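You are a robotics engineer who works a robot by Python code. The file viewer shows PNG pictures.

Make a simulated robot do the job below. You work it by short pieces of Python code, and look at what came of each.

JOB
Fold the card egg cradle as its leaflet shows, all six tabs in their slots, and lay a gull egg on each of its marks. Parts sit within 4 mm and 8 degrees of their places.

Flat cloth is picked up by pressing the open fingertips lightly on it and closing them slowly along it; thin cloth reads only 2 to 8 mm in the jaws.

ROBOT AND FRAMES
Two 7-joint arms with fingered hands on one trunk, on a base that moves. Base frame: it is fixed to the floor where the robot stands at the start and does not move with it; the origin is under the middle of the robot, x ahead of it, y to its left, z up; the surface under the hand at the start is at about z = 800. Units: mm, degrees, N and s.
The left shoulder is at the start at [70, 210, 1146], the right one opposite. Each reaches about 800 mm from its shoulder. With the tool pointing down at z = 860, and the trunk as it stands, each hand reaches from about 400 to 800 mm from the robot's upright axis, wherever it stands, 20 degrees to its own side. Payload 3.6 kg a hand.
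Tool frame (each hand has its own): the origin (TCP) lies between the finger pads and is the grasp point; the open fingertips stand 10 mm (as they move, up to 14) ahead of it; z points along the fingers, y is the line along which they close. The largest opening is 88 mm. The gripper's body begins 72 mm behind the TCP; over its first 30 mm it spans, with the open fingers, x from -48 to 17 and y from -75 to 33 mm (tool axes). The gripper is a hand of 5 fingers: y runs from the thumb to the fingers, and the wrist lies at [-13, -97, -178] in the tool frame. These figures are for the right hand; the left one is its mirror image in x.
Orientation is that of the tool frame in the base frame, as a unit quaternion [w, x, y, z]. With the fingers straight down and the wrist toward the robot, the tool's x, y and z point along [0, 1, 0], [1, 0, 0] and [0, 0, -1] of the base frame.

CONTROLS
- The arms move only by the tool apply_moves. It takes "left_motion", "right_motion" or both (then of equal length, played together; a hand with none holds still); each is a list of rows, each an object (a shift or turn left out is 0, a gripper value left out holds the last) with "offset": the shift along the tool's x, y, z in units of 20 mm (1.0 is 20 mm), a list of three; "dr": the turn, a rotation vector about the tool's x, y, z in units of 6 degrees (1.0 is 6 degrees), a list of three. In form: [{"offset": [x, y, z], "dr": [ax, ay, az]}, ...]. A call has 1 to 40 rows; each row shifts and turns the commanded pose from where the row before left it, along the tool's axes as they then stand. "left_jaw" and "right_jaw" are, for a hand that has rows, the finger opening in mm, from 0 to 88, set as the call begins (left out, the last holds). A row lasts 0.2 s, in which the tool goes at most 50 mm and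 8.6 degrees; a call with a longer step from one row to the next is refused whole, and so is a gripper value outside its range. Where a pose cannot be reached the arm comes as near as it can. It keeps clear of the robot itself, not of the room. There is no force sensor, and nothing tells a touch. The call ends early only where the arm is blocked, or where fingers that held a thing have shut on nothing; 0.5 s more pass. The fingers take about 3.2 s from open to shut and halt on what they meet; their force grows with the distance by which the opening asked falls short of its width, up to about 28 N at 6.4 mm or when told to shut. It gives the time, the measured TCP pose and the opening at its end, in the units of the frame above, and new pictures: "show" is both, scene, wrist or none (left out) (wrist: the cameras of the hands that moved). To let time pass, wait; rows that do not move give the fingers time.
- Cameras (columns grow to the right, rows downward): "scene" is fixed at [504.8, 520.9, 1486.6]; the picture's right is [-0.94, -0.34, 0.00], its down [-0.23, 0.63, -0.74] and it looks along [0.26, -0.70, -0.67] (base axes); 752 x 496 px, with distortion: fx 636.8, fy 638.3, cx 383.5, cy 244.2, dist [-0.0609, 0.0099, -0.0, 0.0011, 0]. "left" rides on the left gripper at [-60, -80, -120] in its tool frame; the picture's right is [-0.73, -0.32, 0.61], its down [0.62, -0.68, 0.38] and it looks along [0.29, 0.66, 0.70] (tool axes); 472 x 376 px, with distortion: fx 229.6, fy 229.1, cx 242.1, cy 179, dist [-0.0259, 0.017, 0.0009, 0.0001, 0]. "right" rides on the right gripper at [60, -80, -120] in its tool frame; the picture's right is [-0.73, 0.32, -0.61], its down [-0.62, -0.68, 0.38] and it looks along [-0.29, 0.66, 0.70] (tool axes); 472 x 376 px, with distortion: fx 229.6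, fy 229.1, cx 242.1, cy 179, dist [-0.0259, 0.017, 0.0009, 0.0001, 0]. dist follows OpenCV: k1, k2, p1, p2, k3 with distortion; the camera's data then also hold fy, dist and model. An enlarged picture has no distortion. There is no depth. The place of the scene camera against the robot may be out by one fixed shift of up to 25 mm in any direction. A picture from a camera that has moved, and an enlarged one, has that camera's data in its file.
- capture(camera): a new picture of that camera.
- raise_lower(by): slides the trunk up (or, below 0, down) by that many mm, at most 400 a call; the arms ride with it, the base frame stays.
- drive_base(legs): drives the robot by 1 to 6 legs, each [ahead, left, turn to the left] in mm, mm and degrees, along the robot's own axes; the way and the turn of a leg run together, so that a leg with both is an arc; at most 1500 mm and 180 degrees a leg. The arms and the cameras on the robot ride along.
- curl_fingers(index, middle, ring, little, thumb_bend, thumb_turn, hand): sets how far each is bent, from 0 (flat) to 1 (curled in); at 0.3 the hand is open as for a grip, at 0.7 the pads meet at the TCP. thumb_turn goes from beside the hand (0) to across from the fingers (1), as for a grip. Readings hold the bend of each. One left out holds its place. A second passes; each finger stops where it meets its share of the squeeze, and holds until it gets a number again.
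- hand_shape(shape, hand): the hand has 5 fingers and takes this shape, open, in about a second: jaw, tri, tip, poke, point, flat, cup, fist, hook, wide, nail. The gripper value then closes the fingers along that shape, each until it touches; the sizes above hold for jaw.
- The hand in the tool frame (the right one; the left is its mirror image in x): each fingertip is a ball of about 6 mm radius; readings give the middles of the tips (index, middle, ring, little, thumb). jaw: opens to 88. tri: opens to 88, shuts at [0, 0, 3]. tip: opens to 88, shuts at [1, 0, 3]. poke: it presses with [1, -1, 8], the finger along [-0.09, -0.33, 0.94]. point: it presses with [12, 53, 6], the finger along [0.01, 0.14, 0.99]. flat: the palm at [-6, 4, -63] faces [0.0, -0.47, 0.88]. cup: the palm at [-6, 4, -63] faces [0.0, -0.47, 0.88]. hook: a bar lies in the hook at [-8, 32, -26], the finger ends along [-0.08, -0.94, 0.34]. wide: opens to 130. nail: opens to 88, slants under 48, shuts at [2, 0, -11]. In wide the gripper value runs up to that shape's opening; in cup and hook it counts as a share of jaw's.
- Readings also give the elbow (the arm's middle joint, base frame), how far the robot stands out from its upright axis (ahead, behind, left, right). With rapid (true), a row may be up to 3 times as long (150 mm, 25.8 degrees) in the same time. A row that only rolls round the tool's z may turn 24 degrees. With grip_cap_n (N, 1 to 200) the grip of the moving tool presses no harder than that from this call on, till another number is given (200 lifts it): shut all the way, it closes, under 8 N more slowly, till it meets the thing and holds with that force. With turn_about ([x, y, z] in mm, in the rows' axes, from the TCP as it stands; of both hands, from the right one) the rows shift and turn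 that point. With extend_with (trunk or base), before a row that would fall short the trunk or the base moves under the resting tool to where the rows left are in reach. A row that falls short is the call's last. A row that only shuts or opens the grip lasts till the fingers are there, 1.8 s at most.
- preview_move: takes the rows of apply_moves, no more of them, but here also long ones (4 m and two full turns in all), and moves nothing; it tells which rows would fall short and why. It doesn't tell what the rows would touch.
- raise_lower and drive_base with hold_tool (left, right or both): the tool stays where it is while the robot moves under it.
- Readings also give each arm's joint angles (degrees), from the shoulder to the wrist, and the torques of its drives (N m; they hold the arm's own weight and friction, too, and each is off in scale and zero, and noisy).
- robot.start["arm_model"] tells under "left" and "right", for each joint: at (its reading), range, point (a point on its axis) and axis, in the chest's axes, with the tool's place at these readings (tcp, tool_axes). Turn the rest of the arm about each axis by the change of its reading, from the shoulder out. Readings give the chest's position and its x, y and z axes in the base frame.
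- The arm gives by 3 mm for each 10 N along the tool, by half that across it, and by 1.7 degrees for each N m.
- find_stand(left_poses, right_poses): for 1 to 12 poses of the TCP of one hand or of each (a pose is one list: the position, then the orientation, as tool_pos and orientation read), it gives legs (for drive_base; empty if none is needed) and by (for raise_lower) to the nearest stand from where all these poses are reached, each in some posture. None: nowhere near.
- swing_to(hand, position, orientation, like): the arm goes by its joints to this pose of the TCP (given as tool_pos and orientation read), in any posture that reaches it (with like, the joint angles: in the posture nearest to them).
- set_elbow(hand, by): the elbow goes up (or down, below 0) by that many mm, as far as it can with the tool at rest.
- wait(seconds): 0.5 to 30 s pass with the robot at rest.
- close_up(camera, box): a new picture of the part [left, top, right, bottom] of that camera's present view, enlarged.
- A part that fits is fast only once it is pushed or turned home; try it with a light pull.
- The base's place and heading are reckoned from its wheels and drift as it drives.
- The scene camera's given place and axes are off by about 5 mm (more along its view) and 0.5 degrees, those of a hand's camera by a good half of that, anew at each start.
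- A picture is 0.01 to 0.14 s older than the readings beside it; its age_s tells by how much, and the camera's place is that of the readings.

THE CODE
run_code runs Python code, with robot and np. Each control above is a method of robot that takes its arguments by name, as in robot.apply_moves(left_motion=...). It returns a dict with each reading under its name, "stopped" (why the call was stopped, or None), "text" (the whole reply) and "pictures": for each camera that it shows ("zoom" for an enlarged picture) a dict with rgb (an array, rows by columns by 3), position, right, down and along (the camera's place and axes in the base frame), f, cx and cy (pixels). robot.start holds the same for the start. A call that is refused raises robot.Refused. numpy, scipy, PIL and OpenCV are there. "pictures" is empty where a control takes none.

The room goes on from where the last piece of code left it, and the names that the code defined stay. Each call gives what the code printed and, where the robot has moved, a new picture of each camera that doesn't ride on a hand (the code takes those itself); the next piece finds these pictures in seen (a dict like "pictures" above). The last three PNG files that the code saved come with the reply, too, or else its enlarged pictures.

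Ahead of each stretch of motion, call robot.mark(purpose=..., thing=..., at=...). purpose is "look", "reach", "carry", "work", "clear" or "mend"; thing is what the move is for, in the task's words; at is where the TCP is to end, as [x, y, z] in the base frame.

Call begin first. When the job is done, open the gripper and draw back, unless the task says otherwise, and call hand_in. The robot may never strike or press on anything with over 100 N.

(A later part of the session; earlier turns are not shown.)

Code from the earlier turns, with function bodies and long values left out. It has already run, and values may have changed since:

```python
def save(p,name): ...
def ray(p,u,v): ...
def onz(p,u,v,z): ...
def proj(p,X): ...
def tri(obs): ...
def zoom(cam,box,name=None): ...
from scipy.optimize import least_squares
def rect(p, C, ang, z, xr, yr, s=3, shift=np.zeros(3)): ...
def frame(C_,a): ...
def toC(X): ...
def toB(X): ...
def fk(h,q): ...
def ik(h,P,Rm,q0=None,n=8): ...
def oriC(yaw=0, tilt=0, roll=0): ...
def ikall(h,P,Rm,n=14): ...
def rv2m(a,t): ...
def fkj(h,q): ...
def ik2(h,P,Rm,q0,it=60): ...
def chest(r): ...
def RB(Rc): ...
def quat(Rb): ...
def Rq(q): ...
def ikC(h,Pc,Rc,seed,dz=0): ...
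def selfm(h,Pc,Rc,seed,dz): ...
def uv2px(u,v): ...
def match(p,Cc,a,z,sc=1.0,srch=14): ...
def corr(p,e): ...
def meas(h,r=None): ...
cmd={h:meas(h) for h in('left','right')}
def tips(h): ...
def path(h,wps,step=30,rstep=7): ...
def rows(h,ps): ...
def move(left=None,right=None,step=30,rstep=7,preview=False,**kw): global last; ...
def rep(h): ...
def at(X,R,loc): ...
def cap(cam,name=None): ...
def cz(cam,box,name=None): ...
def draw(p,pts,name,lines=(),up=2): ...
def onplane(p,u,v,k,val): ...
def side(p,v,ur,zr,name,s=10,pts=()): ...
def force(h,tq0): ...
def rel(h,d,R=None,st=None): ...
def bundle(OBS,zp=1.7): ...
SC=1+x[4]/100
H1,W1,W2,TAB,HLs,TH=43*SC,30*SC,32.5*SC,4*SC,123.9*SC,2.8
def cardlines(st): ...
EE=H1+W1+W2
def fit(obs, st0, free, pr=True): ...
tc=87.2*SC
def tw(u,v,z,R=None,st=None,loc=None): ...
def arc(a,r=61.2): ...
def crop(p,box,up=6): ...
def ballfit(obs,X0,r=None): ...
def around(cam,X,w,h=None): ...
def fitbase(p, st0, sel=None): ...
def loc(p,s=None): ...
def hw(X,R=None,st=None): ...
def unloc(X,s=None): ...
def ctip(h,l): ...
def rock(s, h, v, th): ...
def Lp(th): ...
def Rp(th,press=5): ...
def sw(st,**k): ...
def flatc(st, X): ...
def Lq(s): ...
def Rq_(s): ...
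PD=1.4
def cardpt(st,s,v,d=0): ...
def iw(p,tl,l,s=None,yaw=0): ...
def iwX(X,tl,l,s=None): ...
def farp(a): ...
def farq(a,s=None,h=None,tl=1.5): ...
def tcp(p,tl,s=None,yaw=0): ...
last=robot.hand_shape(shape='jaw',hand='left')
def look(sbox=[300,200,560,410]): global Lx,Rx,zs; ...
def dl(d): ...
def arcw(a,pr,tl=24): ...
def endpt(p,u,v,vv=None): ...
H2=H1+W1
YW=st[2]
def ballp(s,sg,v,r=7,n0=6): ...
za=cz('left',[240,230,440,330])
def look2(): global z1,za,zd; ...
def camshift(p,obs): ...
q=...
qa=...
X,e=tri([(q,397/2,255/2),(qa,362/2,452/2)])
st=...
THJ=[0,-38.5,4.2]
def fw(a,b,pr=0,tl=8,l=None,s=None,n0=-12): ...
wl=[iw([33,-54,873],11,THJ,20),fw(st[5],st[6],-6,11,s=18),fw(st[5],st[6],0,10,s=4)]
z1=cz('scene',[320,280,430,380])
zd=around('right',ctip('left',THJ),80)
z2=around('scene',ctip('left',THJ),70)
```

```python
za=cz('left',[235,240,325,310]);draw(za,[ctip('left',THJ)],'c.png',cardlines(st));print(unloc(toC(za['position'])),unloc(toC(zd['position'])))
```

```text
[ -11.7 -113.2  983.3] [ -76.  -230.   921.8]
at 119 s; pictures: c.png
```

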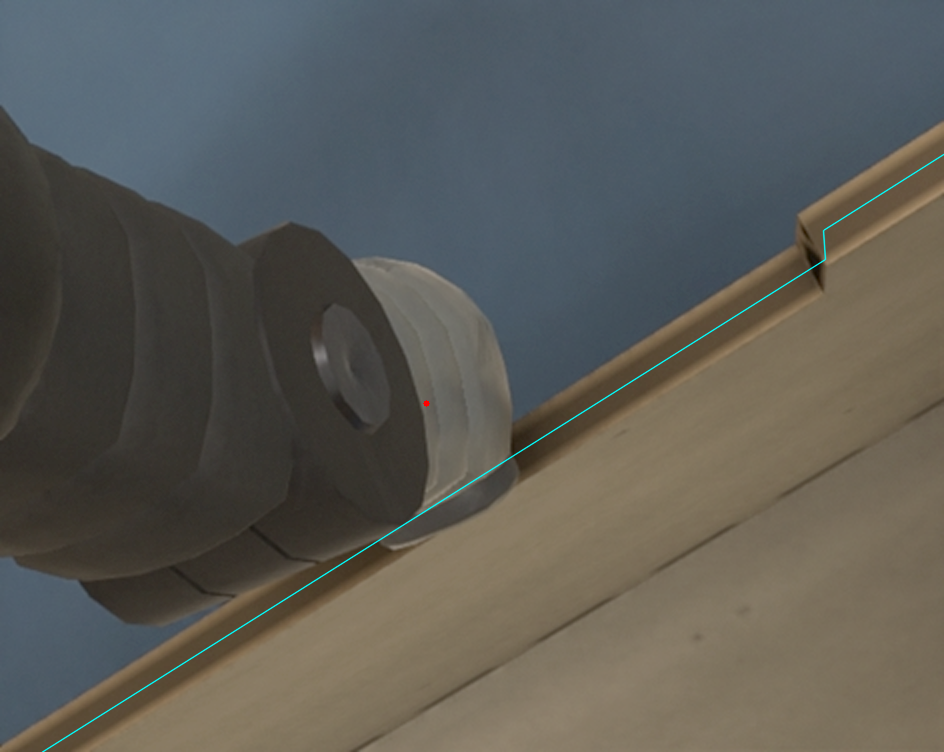

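```python
def ray2(p,u,v):
    o,d=ray(p,u,v);o2=unloc(toC(o));d2=unloc(toC(o+d))-o2;return o2[[0,2]],d2[[0,2]]/np.linalg.norm(d2[[0,2]])
def x2(a,b):
    (o1,d1),(o2,d2)=ray2(*a),ray2(*b);t=np.linalg.solve(np.c_[d1,-d2],o2-o1);return o1+d1*t[0]
def cone(p,pts,r=6.8,X0=None):
    D=np.array([ray(p,u/2,v/2)[1] for u,v in pts]);dist=np.linalg.norm(toB(X0)-p['position'])
    f=lambda x:np.arccos(D@ray(p,*x)[1])*dist-r
    q=least_squares(f,proj(p,toB(X0))[0]+[25*(p is zd),0]);print(q.x*2,q.fun);return q.x
bl=cone(za,[(385,258),(420,266),(465,292),(492,328),(508,375),(513,420)],X0=ctip('left',THJ));br=cone(zd,[(480,452),(505,477),(530,488),(575,490),(615,480),(655,452)],X0=ctip('left',THJ))
e=x2((za,515/2,425/2),(zd,459/2,490/2));b=x2((za,*bl),(zd,*br));n=x2((za,450/2,520/2),(zd,455/2,425/2));print(e,b,b-e,'nail',n-e,'model',(unloc(ctip('left',THJ))-unloc(cardpt(st,EE,-54,2.8))))
```

```text
[386.2 391. ] [ 0.1 -0.   0.  -0.  -0.1  0.1]
[571.2 397.2] [ 0.   0.1  0.  -0.1 -0.   0.1]
[ 48.1 866.8] [ 49.1 874.9] [1.  8.1] nail [-3.5  2.1] model [-1.5 -0.   6.8]
at 119 s; pictures: none, as the robot has not moved
```

```python
THJ=[0,-36.0,3.3]
def fw(a,b,pr=0,tl=8,l=None,s=None,n0=-8): return iwX(ballp(sw(st,f1=a,f2=b),1,-54,n0=n0)-[0,0,pr],tl,THJ if l is None else l,s)
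wl=[fw(61.8,37.7,-0.7,9),fw(61.8,38,1,9),fw(61,44,1.8,8),fw(61,51,2.2,8),fw(62,59,2.5,7),fw(64,67,2.5,7),fw(67,74,2.5,7)]
print([unloc(w[0]+w[1]@THJ) for w in wl])
robot.mark(purpose='work',thing='card, far fold 2',at=toB(wl[-1][0]).round().tolist())
move(left=wl)
st=sw(st,f1=67,f2=74);look2()
```

```text
[array([ 51.6, -54. , 869. ]), array([ 51.4, -54. , 867.3]), array([ 48.7, -54. , 865.7]), array([ 44.7, -54. , 864.1]), array([ 39.3, -54. , 861.9]), array([ 33.3, -54. , 859. ]), array([ 27.5, -54. , 855.6])]
left P [-15.5 -80.7 863.7] err [ 1.  -0.7  0.5] [ 0.2 -0.3  0.1] w 60.7 
   idx [ 18.6 -93.2 865.3] thumb [-51.2 -72.6 856.2] local [-4.9, 35.9, 2.9] [0.2, -37.2, 2.8] 
   tq [11.89, -0.5, 3.21, 3.89, -0.67, 0.35, 0.02] q [32.2, 18.5, -66.8, 99.4, -0.2, -70.2, 58.8]
at 121 s; pictures: scene, a.png, b.png, c.png
```

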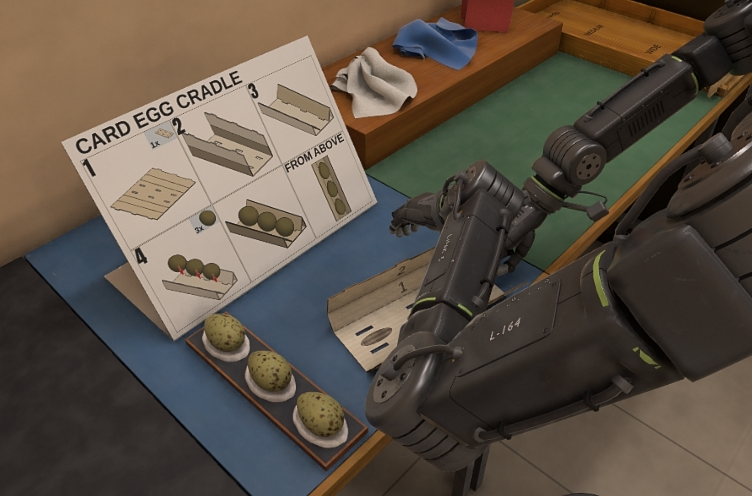

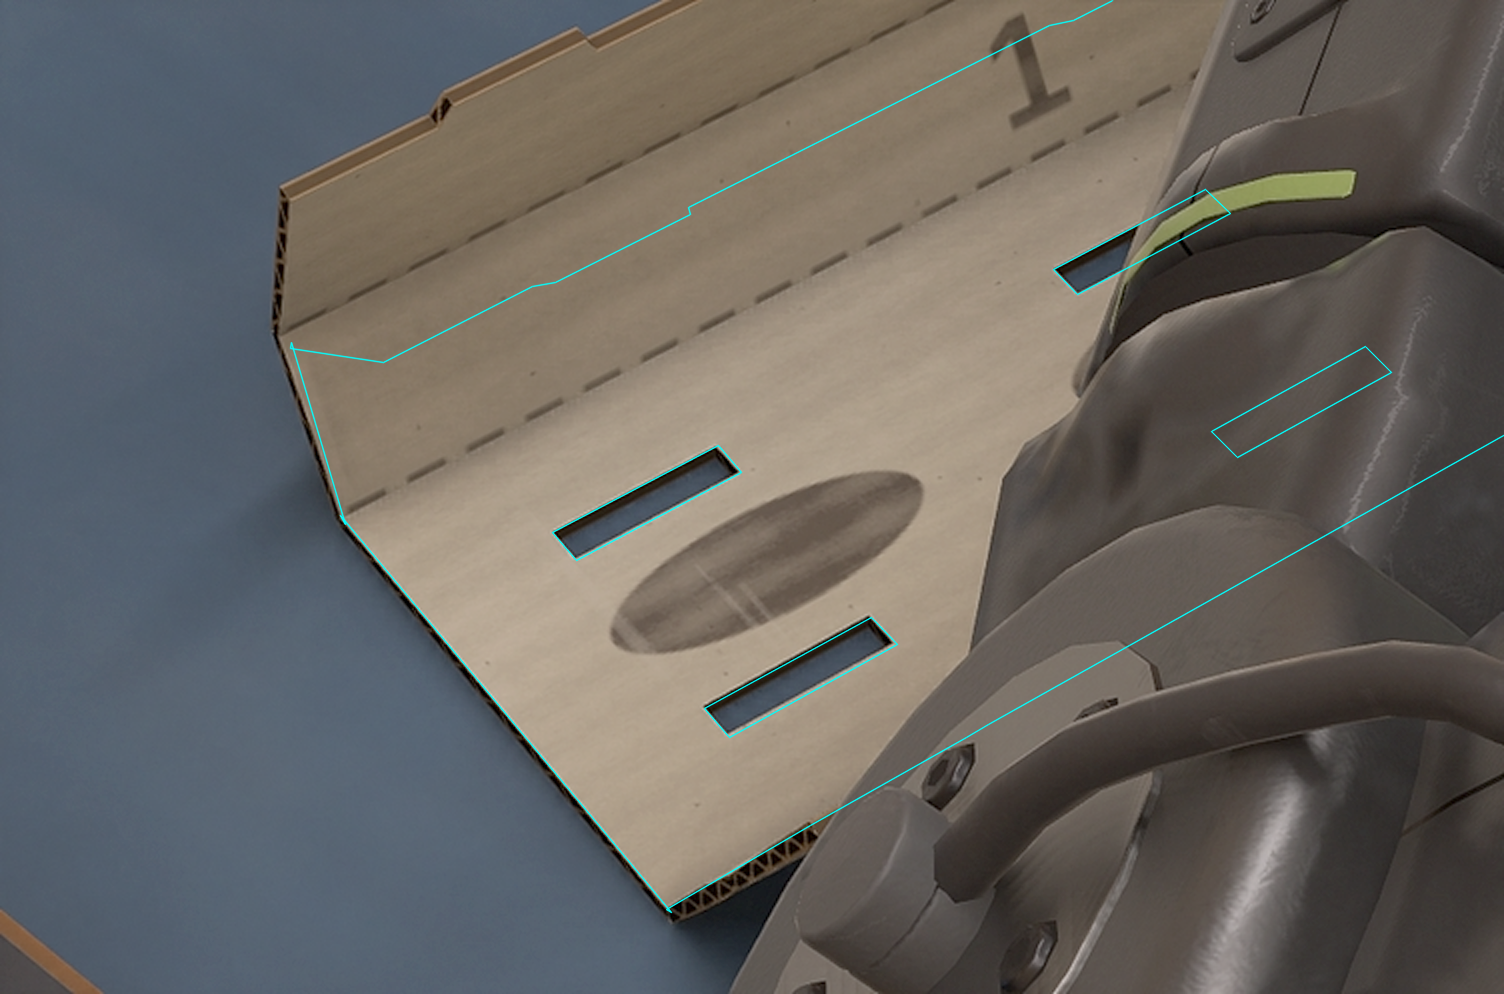

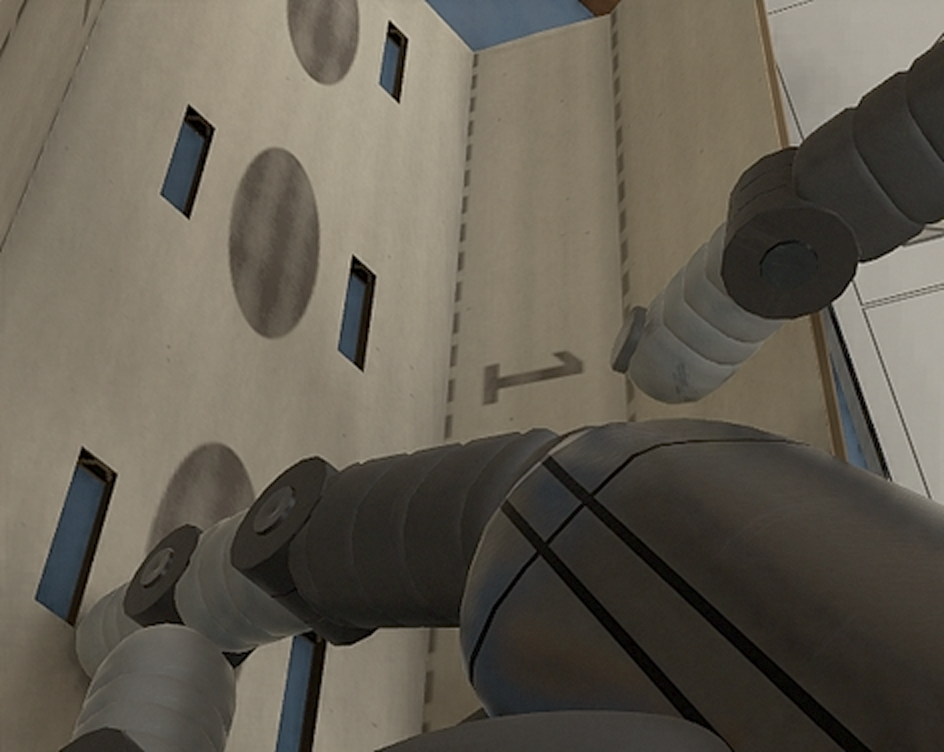

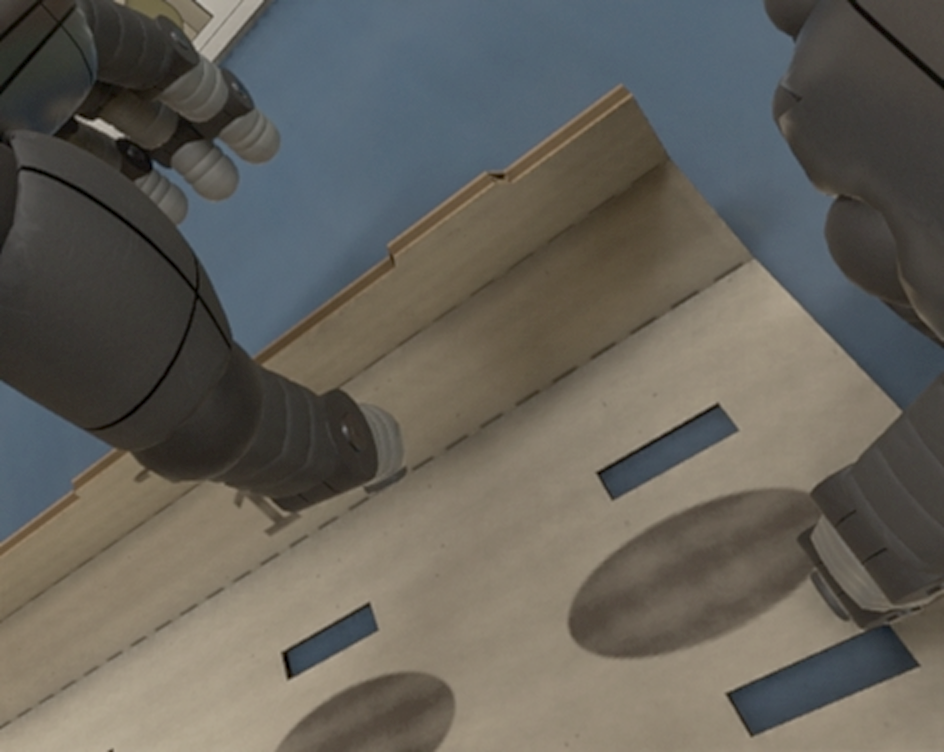

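```python
def ff(a,b,L,h,tl=7,l=None,s=None): return iwX(cardpt(sw(st,f1=a,f2=b),H2+L,-54,TH+h),tl,THJ if l is None else l,s)
wl=[iw([38,-54,873],9,THJ,22),iw([58,-54,876],8,THJ,22),ff(62,38,37,11),ff(62,38,30,9.5),ff(72,41,30,7.5),ff(84,45,30,7.3),ff(94,50,30,7),ff(102,56,30,6.5,6),ff(107,65,30,5.5,5),ff(107,76,29,4.5,5),ff(104,88,28,4,5)]
print([unloc(w[0]+w[1]@THJ) for w in wl]);move(left=wl,preview=True)
robot.mark(purpose='work',thing='card, far fold 2',at=toB(wl[-1][0]).round().tolist())
move(left=wl)
st=sw(st,f1=104,f2=88);look2()
```

```text
[array([ 38., -54., 873.]), array([ 58., -54., 876.]), array([ 62.6, -54. , 865.8]), array([ 62.3, -54. , 858.7]), array([ 48.4, -54. , 860.4]), array([ 33.6, -54. , 859.4]), array([ 21. , -54. , 855.1]), array([ 11.3, -54. , 848.7]), array([  4.9, -54. , 840.5]), array([  4.3, -54. , 833.8]), array([  6.6, -54. , 829.3])]
every row is in reach
left fingertips at the last pose, as now bent (base frame): [[706.0, -187.0, 836.0], [715.0, -176.0, 835.0], [722.0, -164.0, 839.0], [731.0, -154.0, 850.0], [650.0, -141.0, 829.0]]
left P [-35.1 -76.3 838.5] err [ 1.6 -0.7  2.7] [0.1 0.3 0.1] w 61.3 
   idx [ -1.  -88.8 838.5] thumb [-70.2 -67.8 832.6] local [-4.9, 35.9, 2.9] [0.7, -36.5, 2.9] 
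   tq [6.47, 0.06, 0.67, 1.25, 0.8, -0.32, -0.08] q [29.4, 19.0, -67.4, 98.8, -0.6, -69.3, 59.2]
at 124 s; pictures: scene, a.png, b.png, c.png
```

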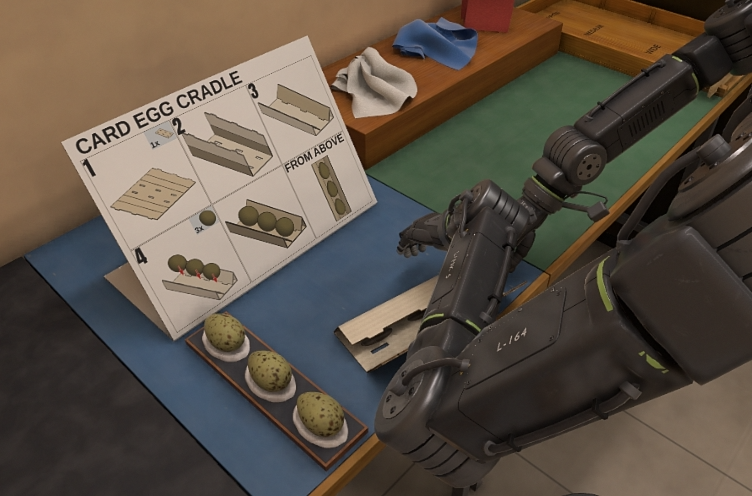

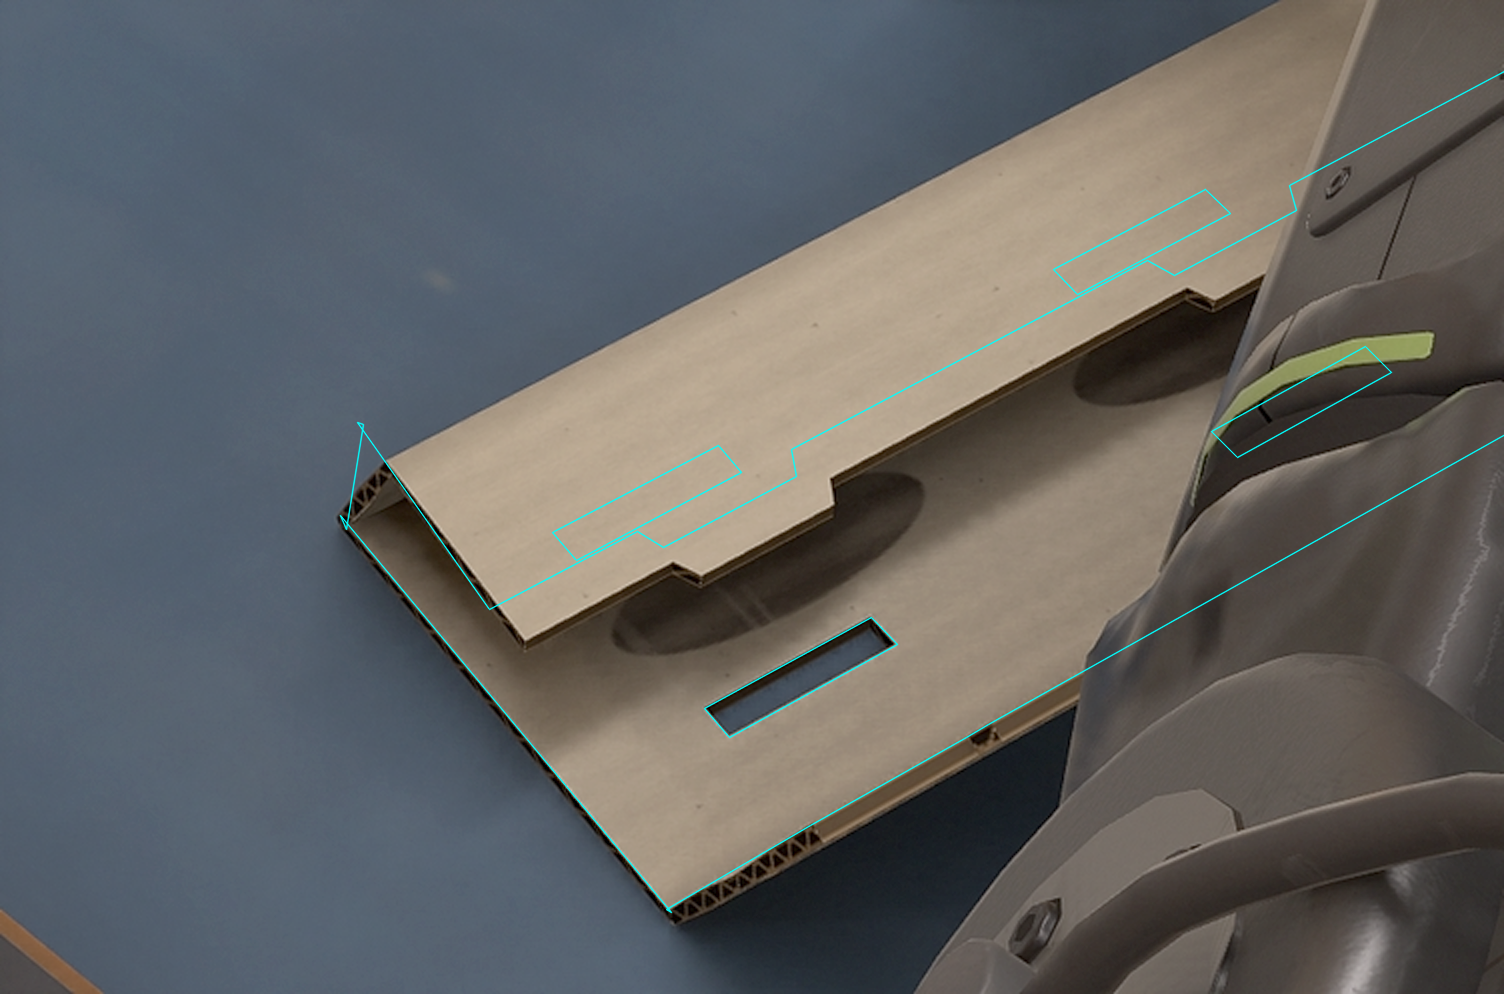

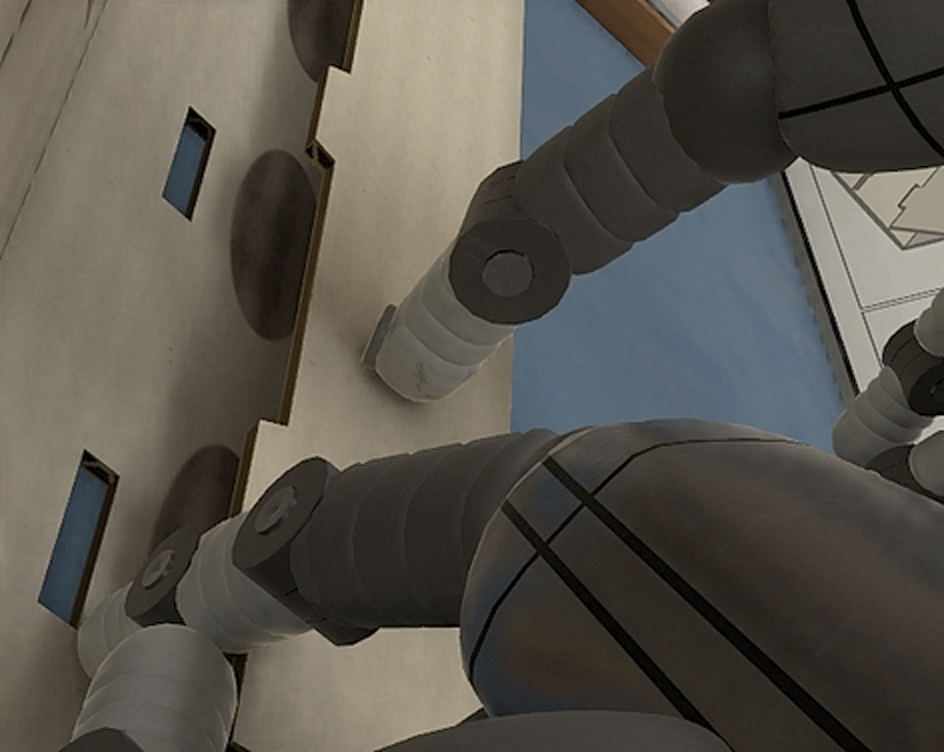

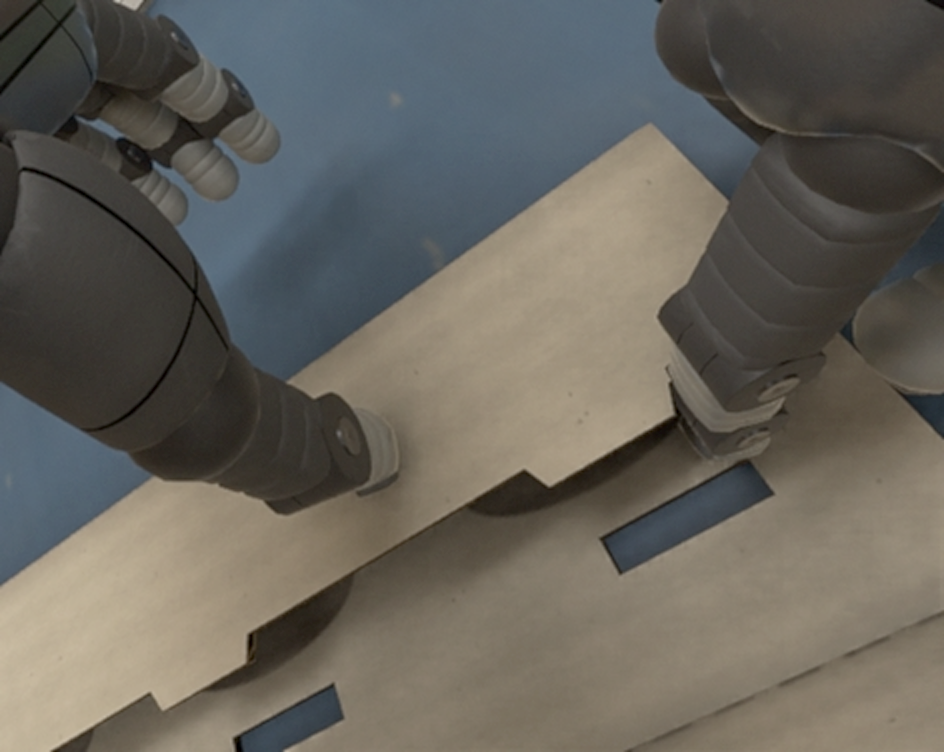

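```python
st=fit([(z1,704/2,708/2,-16*SC,tc+14*SC),(z1,524/2,638/2,EE,HLs,2.8),(z1,388/2,460/2,H2+.01,HLs,2.8),(z1,1187/2,288/2,EE,13,2.8),(z1,702/2,576/2,EE+TAB,tc+11.2,2.8)],sw(st,f1=118,f2=68),[5,6])
print(flatc(st,ctip('left',THJ)),unloc(ctip('left',THJ)),unloc(cardpt(st,EE,0)))
print(frame(0,np.radians(YW))@force('left',np.array([10.6,-0.3,2.8,3.85,-0.5,0.22,0.0])))
rep('right');print(force('right',np.array([5.48,3.2,0.34,0.15,-0.1,-1.54,-0.28])))
```

```text
st [-66.3 -13.7 -12.4  58.    0.  120.5  66.6   0.    0. ] cam [-0. -0.  0.] res [-0.  -0.  -0.   0.2  0.2  0.3 -0.2 -0.2 -0.3 -0.1]
(np.float64(92.9), np.float64(-54.0), np.float64(3.9)) [  6.6 -54.  829.3] [ -6.9  -0.  820.9]
[-1.8 -1.2 -9. ]
right P [-106.6 -165.4  804.8] err [-0.3  4.1  5.5] [ 1.7 -0.5 -0. ] w 80.5 
   idx [ -98.7 -112.9  806.4] thumb [-110.9 -136.4  828.1] local [11.2, 52.0, 0.1] [14.3, 26.4, -22.5] 
   tq [6.1, 3.81, 0.8, -0.37, -0.15, -1.38, -0.27] q [54.4, 47.9, -101.1, 102.9, 58.7, -22.7, -5.8]
[ 1.2 -0.2  0.5]
at 124 s; pictures: none, as the robot has not moved
```

```python
wl=[ff(117,73,18,3.6,6),ff(113,81,16.5,3.3,7),ff(108,90,16,3,8),ff(103,99,15.5,2.7,9),ff(98,108,15.2,2.4,10)]
print([unloc(w[0]+w[1]@THJ) for w in wl])
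robot.mark(purpose='work',thing='card, far fold 2',at=toB(wl[-1][0]).round().tolist())
move(left=wl)
st=sw(st,f1=98,f2=108);look2()
```

```text
[array([ 10.1, -54. , 829.3]), array([ 13.5, -54. , 828.9]), array([ 16.5, -54. , 828.5]), array([ 19.8, -54. , 828. ]), array([ 22.9, -54. , 827.2])]
left P [-23.9 -78.1 836.6] err [-2.4  0.8 -0.1] [0.1 0.7 0.1] w 61.6 
   idx [ 10.1 -90.6 839.5] thumb [-64.9 -69.9 827.1] local [-4.9, 35.9, 2.9] [-0.8, -42.8, 2.6] 
   tq [11.52, -0.13, 3.16, 2.32, -1.34, 0.59, 0.1] q [28.6, 18.7, -67.6, 97.0, -6.0, -65.2, 61.4]
at 127 s; pictures: scene, a.png, b.png, c.png
```

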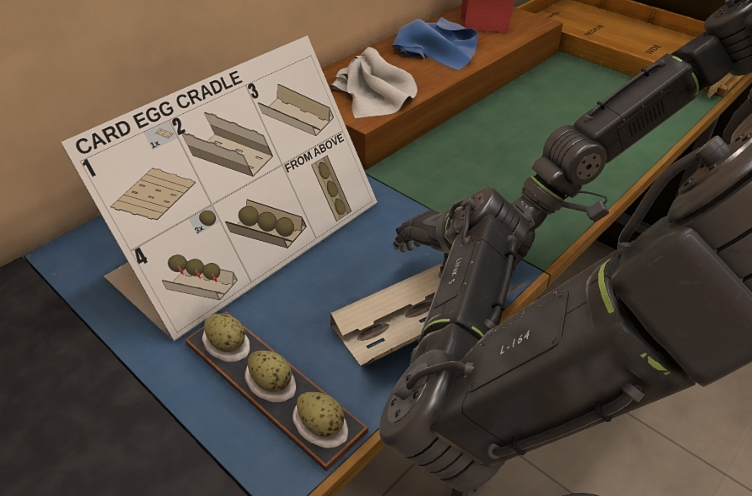

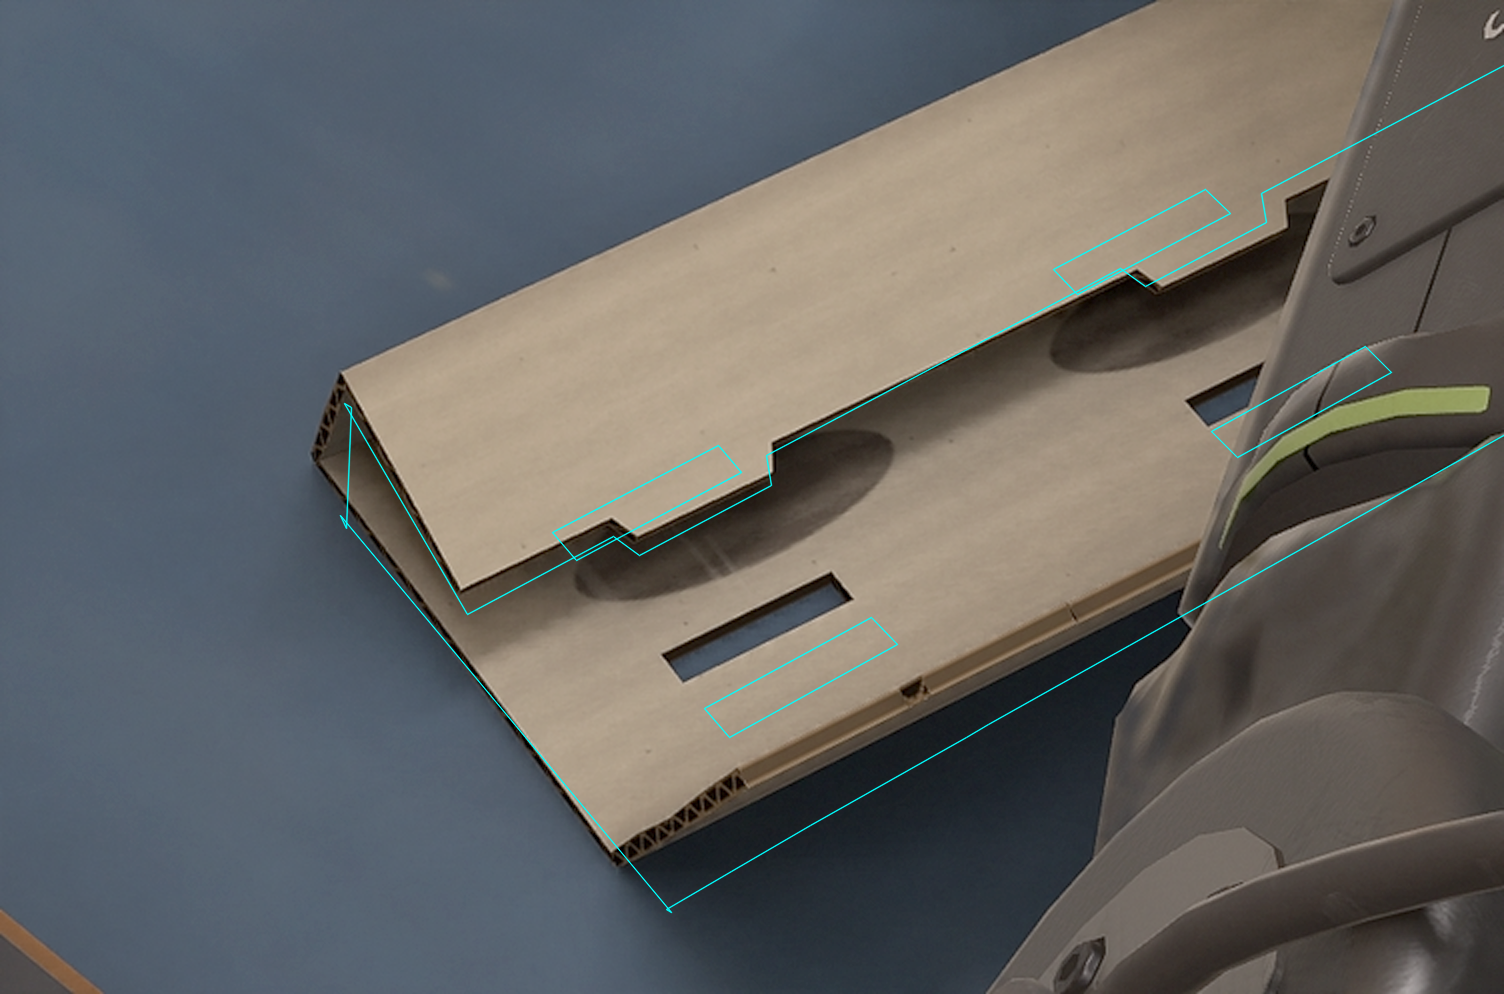

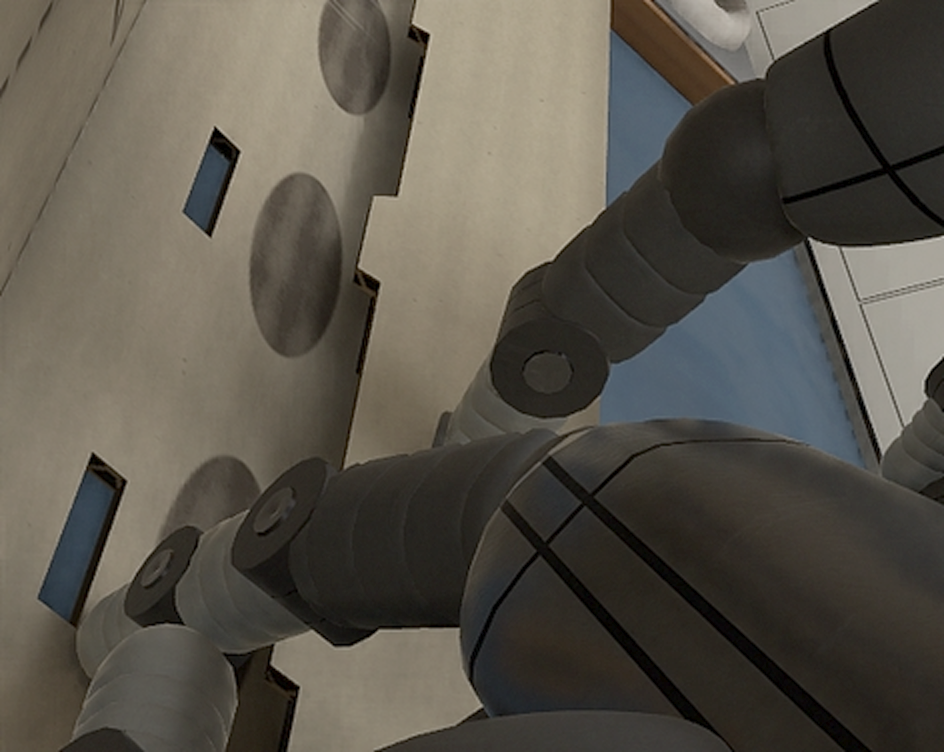

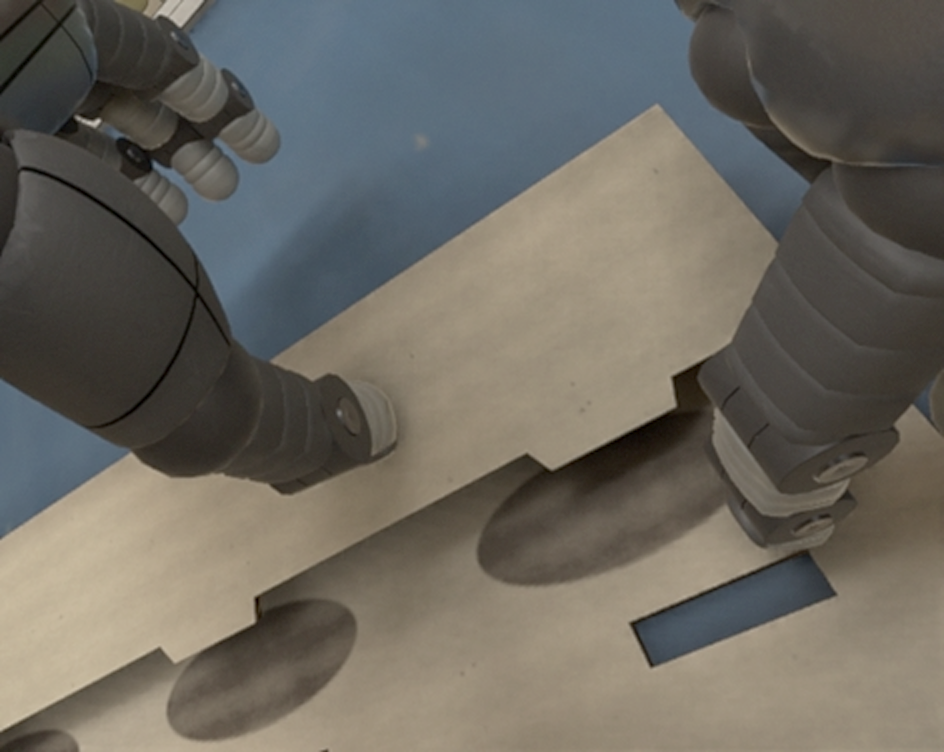

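```python
import inspect
print(st, YW)
look2()
```

```text
[-66.3 -13.7 -12.4  58.    0.   98.  108.    0.    0. ] -12.498965519688094
at 127 s; pictures: a.png, b.png, c.png
```

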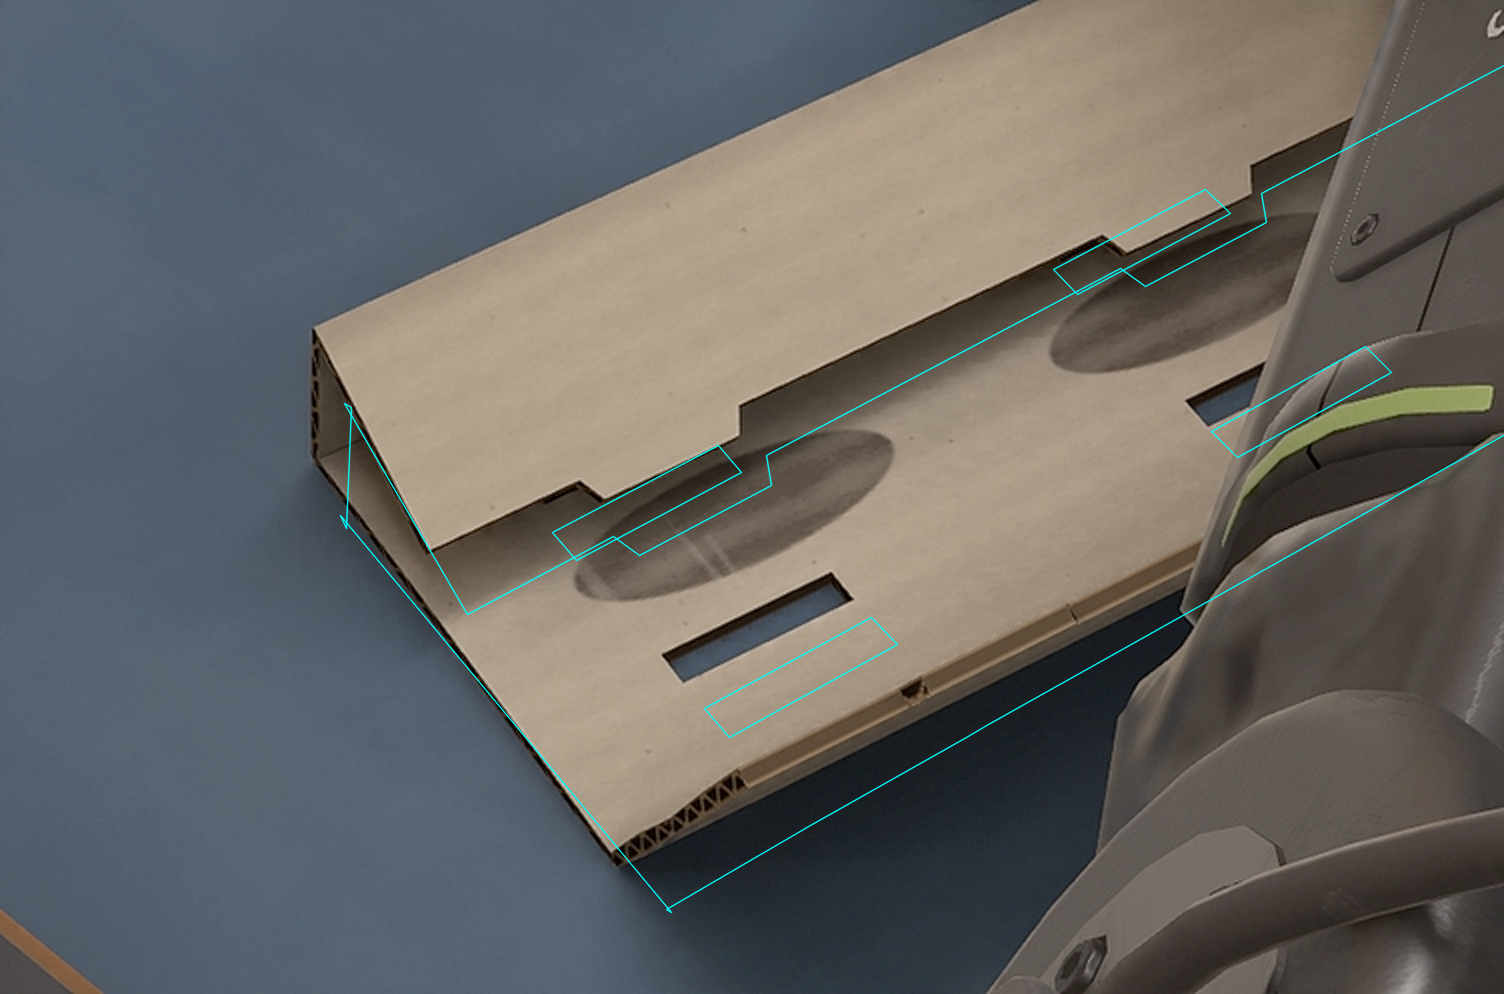

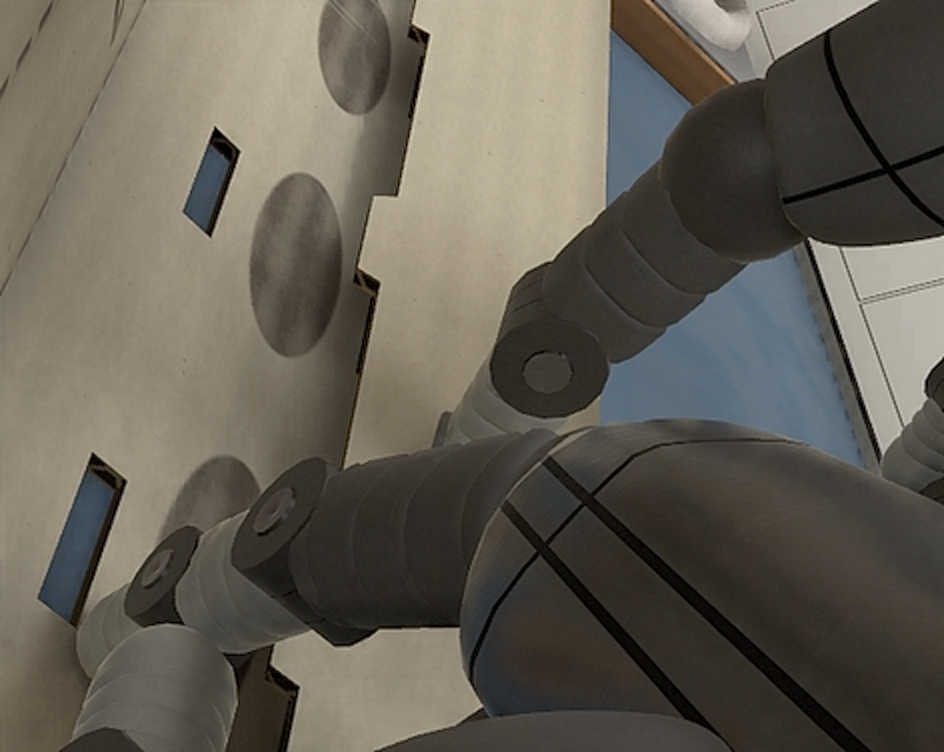

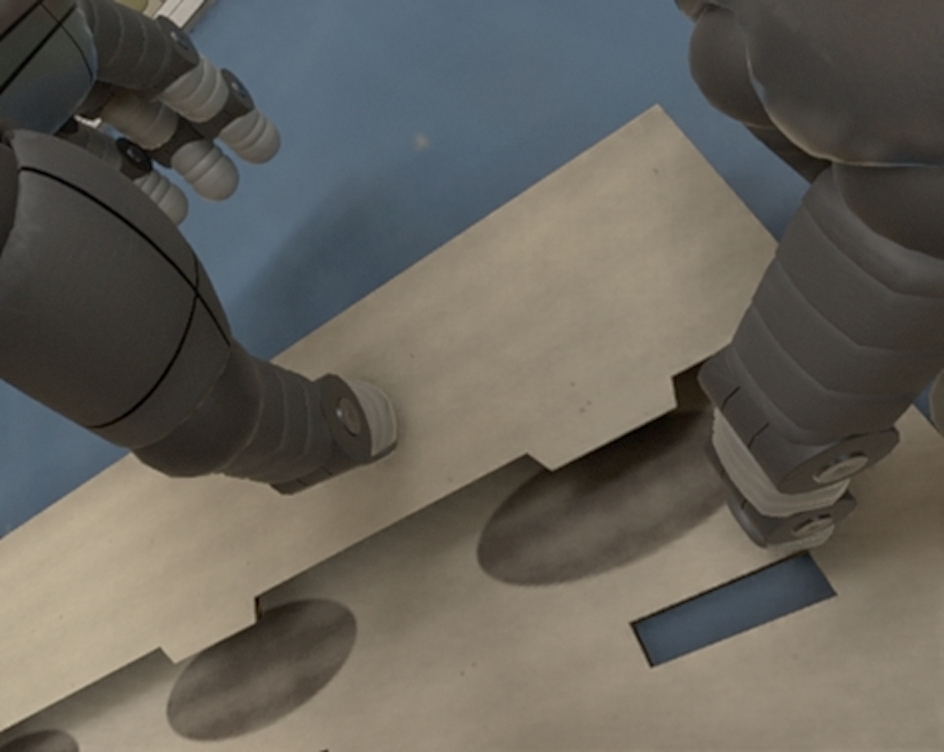

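```python
def O(p,L): return [(p,(a+.5)/2-.5,(b+.5)/2-.5)+tuple(r) for a,b,*r in L]
obs=O(z1,[(662,656,-16*SC,tc+14*SC),(683,683,-22*SC,tc+14*SC),(854,600,-22*SC,tc-14*SC),(832,573,-16*SC,tc-14*SC),(1185,402,-16*SC,14*SC),(428,549,EE,HLs,2.8),(313,327,H2+.01,HLs,2.8),(1126,253,EE+TAB,11.2,2.8),(1103,235,EE,13,2.8),(604,498,EE+TAB,tc+11.2,2.8),(580,481,EE,tc+13,2.8)])
obs+=O(za,[(657,104,H2+.01,-HLs,2.8),(630,623,-16*SC,-tc+14*SC),(651,667,-22*SC,-tc+14*SC),(836,594,-22*SC,-tc-14*SC),(552,469,EE+TAB,-tc+11.2,2.8),(675,409,EE+TAB,-tc-11.2,2.8),(528,453,EE,-tc+13,2.8),(176,662,EE+TAB,11.2,2.8)])
st=fit(obs,st,[0,1,2,5,6])
draw(z1,[],'a.png',cardlines(st));draw(za,[],'c.png',cardlines(st));draw(zd,[],'b.png',cardlines(st))
last=robot.wait(seconds=0.5) if False else last
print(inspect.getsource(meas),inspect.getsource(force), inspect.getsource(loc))
for h in ['left','right']:
    print(h,[unloc(x) for x in tips(h)], unloc(cmd[h][0]))
print(unloc(ctip('left',THJ)), last['left_fingertips'])
print([k for k in last.keys()])
print(PD)
```

```text
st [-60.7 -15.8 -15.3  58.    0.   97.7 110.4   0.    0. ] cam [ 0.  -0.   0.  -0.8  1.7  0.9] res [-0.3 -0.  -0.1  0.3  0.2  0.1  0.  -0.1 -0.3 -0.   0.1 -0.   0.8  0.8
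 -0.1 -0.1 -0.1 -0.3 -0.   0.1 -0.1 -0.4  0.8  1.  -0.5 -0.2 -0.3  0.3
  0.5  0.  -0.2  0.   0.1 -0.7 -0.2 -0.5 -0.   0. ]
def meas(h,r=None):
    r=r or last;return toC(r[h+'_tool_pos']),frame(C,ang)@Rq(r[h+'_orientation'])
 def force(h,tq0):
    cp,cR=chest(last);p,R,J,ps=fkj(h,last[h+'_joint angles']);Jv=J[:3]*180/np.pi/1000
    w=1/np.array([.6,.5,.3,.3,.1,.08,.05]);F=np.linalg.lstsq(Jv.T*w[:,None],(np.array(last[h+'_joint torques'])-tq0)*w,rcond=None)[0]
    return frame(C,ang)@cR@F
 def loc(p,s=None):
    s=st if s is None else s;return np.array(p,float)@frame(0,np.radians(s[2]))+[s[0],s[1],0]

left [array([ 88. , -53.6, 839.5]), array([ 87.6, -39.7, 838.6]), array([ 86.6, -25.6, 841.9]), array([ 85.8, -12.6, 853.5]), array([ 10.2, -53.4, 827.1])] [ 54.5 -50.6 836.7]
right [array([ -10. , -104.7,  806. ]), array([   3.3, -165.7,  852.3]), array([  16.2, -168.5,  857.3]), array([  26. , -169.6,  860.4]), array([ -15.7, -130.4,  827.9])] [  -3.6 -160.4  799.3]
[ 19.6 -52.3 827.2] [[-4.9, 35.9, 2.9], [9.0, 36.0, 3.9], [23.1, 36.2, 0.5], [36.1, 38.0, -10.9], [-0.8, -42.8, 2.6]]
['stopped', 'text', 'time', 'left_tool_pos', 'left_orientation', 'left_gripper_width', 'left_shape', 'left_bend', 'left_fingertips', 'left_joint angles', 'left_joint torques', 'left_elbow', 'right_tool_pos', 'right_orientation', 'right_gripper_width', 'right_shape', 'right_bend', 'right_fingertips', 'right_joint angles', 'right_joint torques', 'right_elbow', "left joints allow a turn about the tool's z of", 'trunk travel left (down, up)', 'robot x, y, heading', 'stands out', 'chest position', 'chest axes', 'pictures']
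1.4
at 127 s; pictures: a.png, c.png, b.png
```

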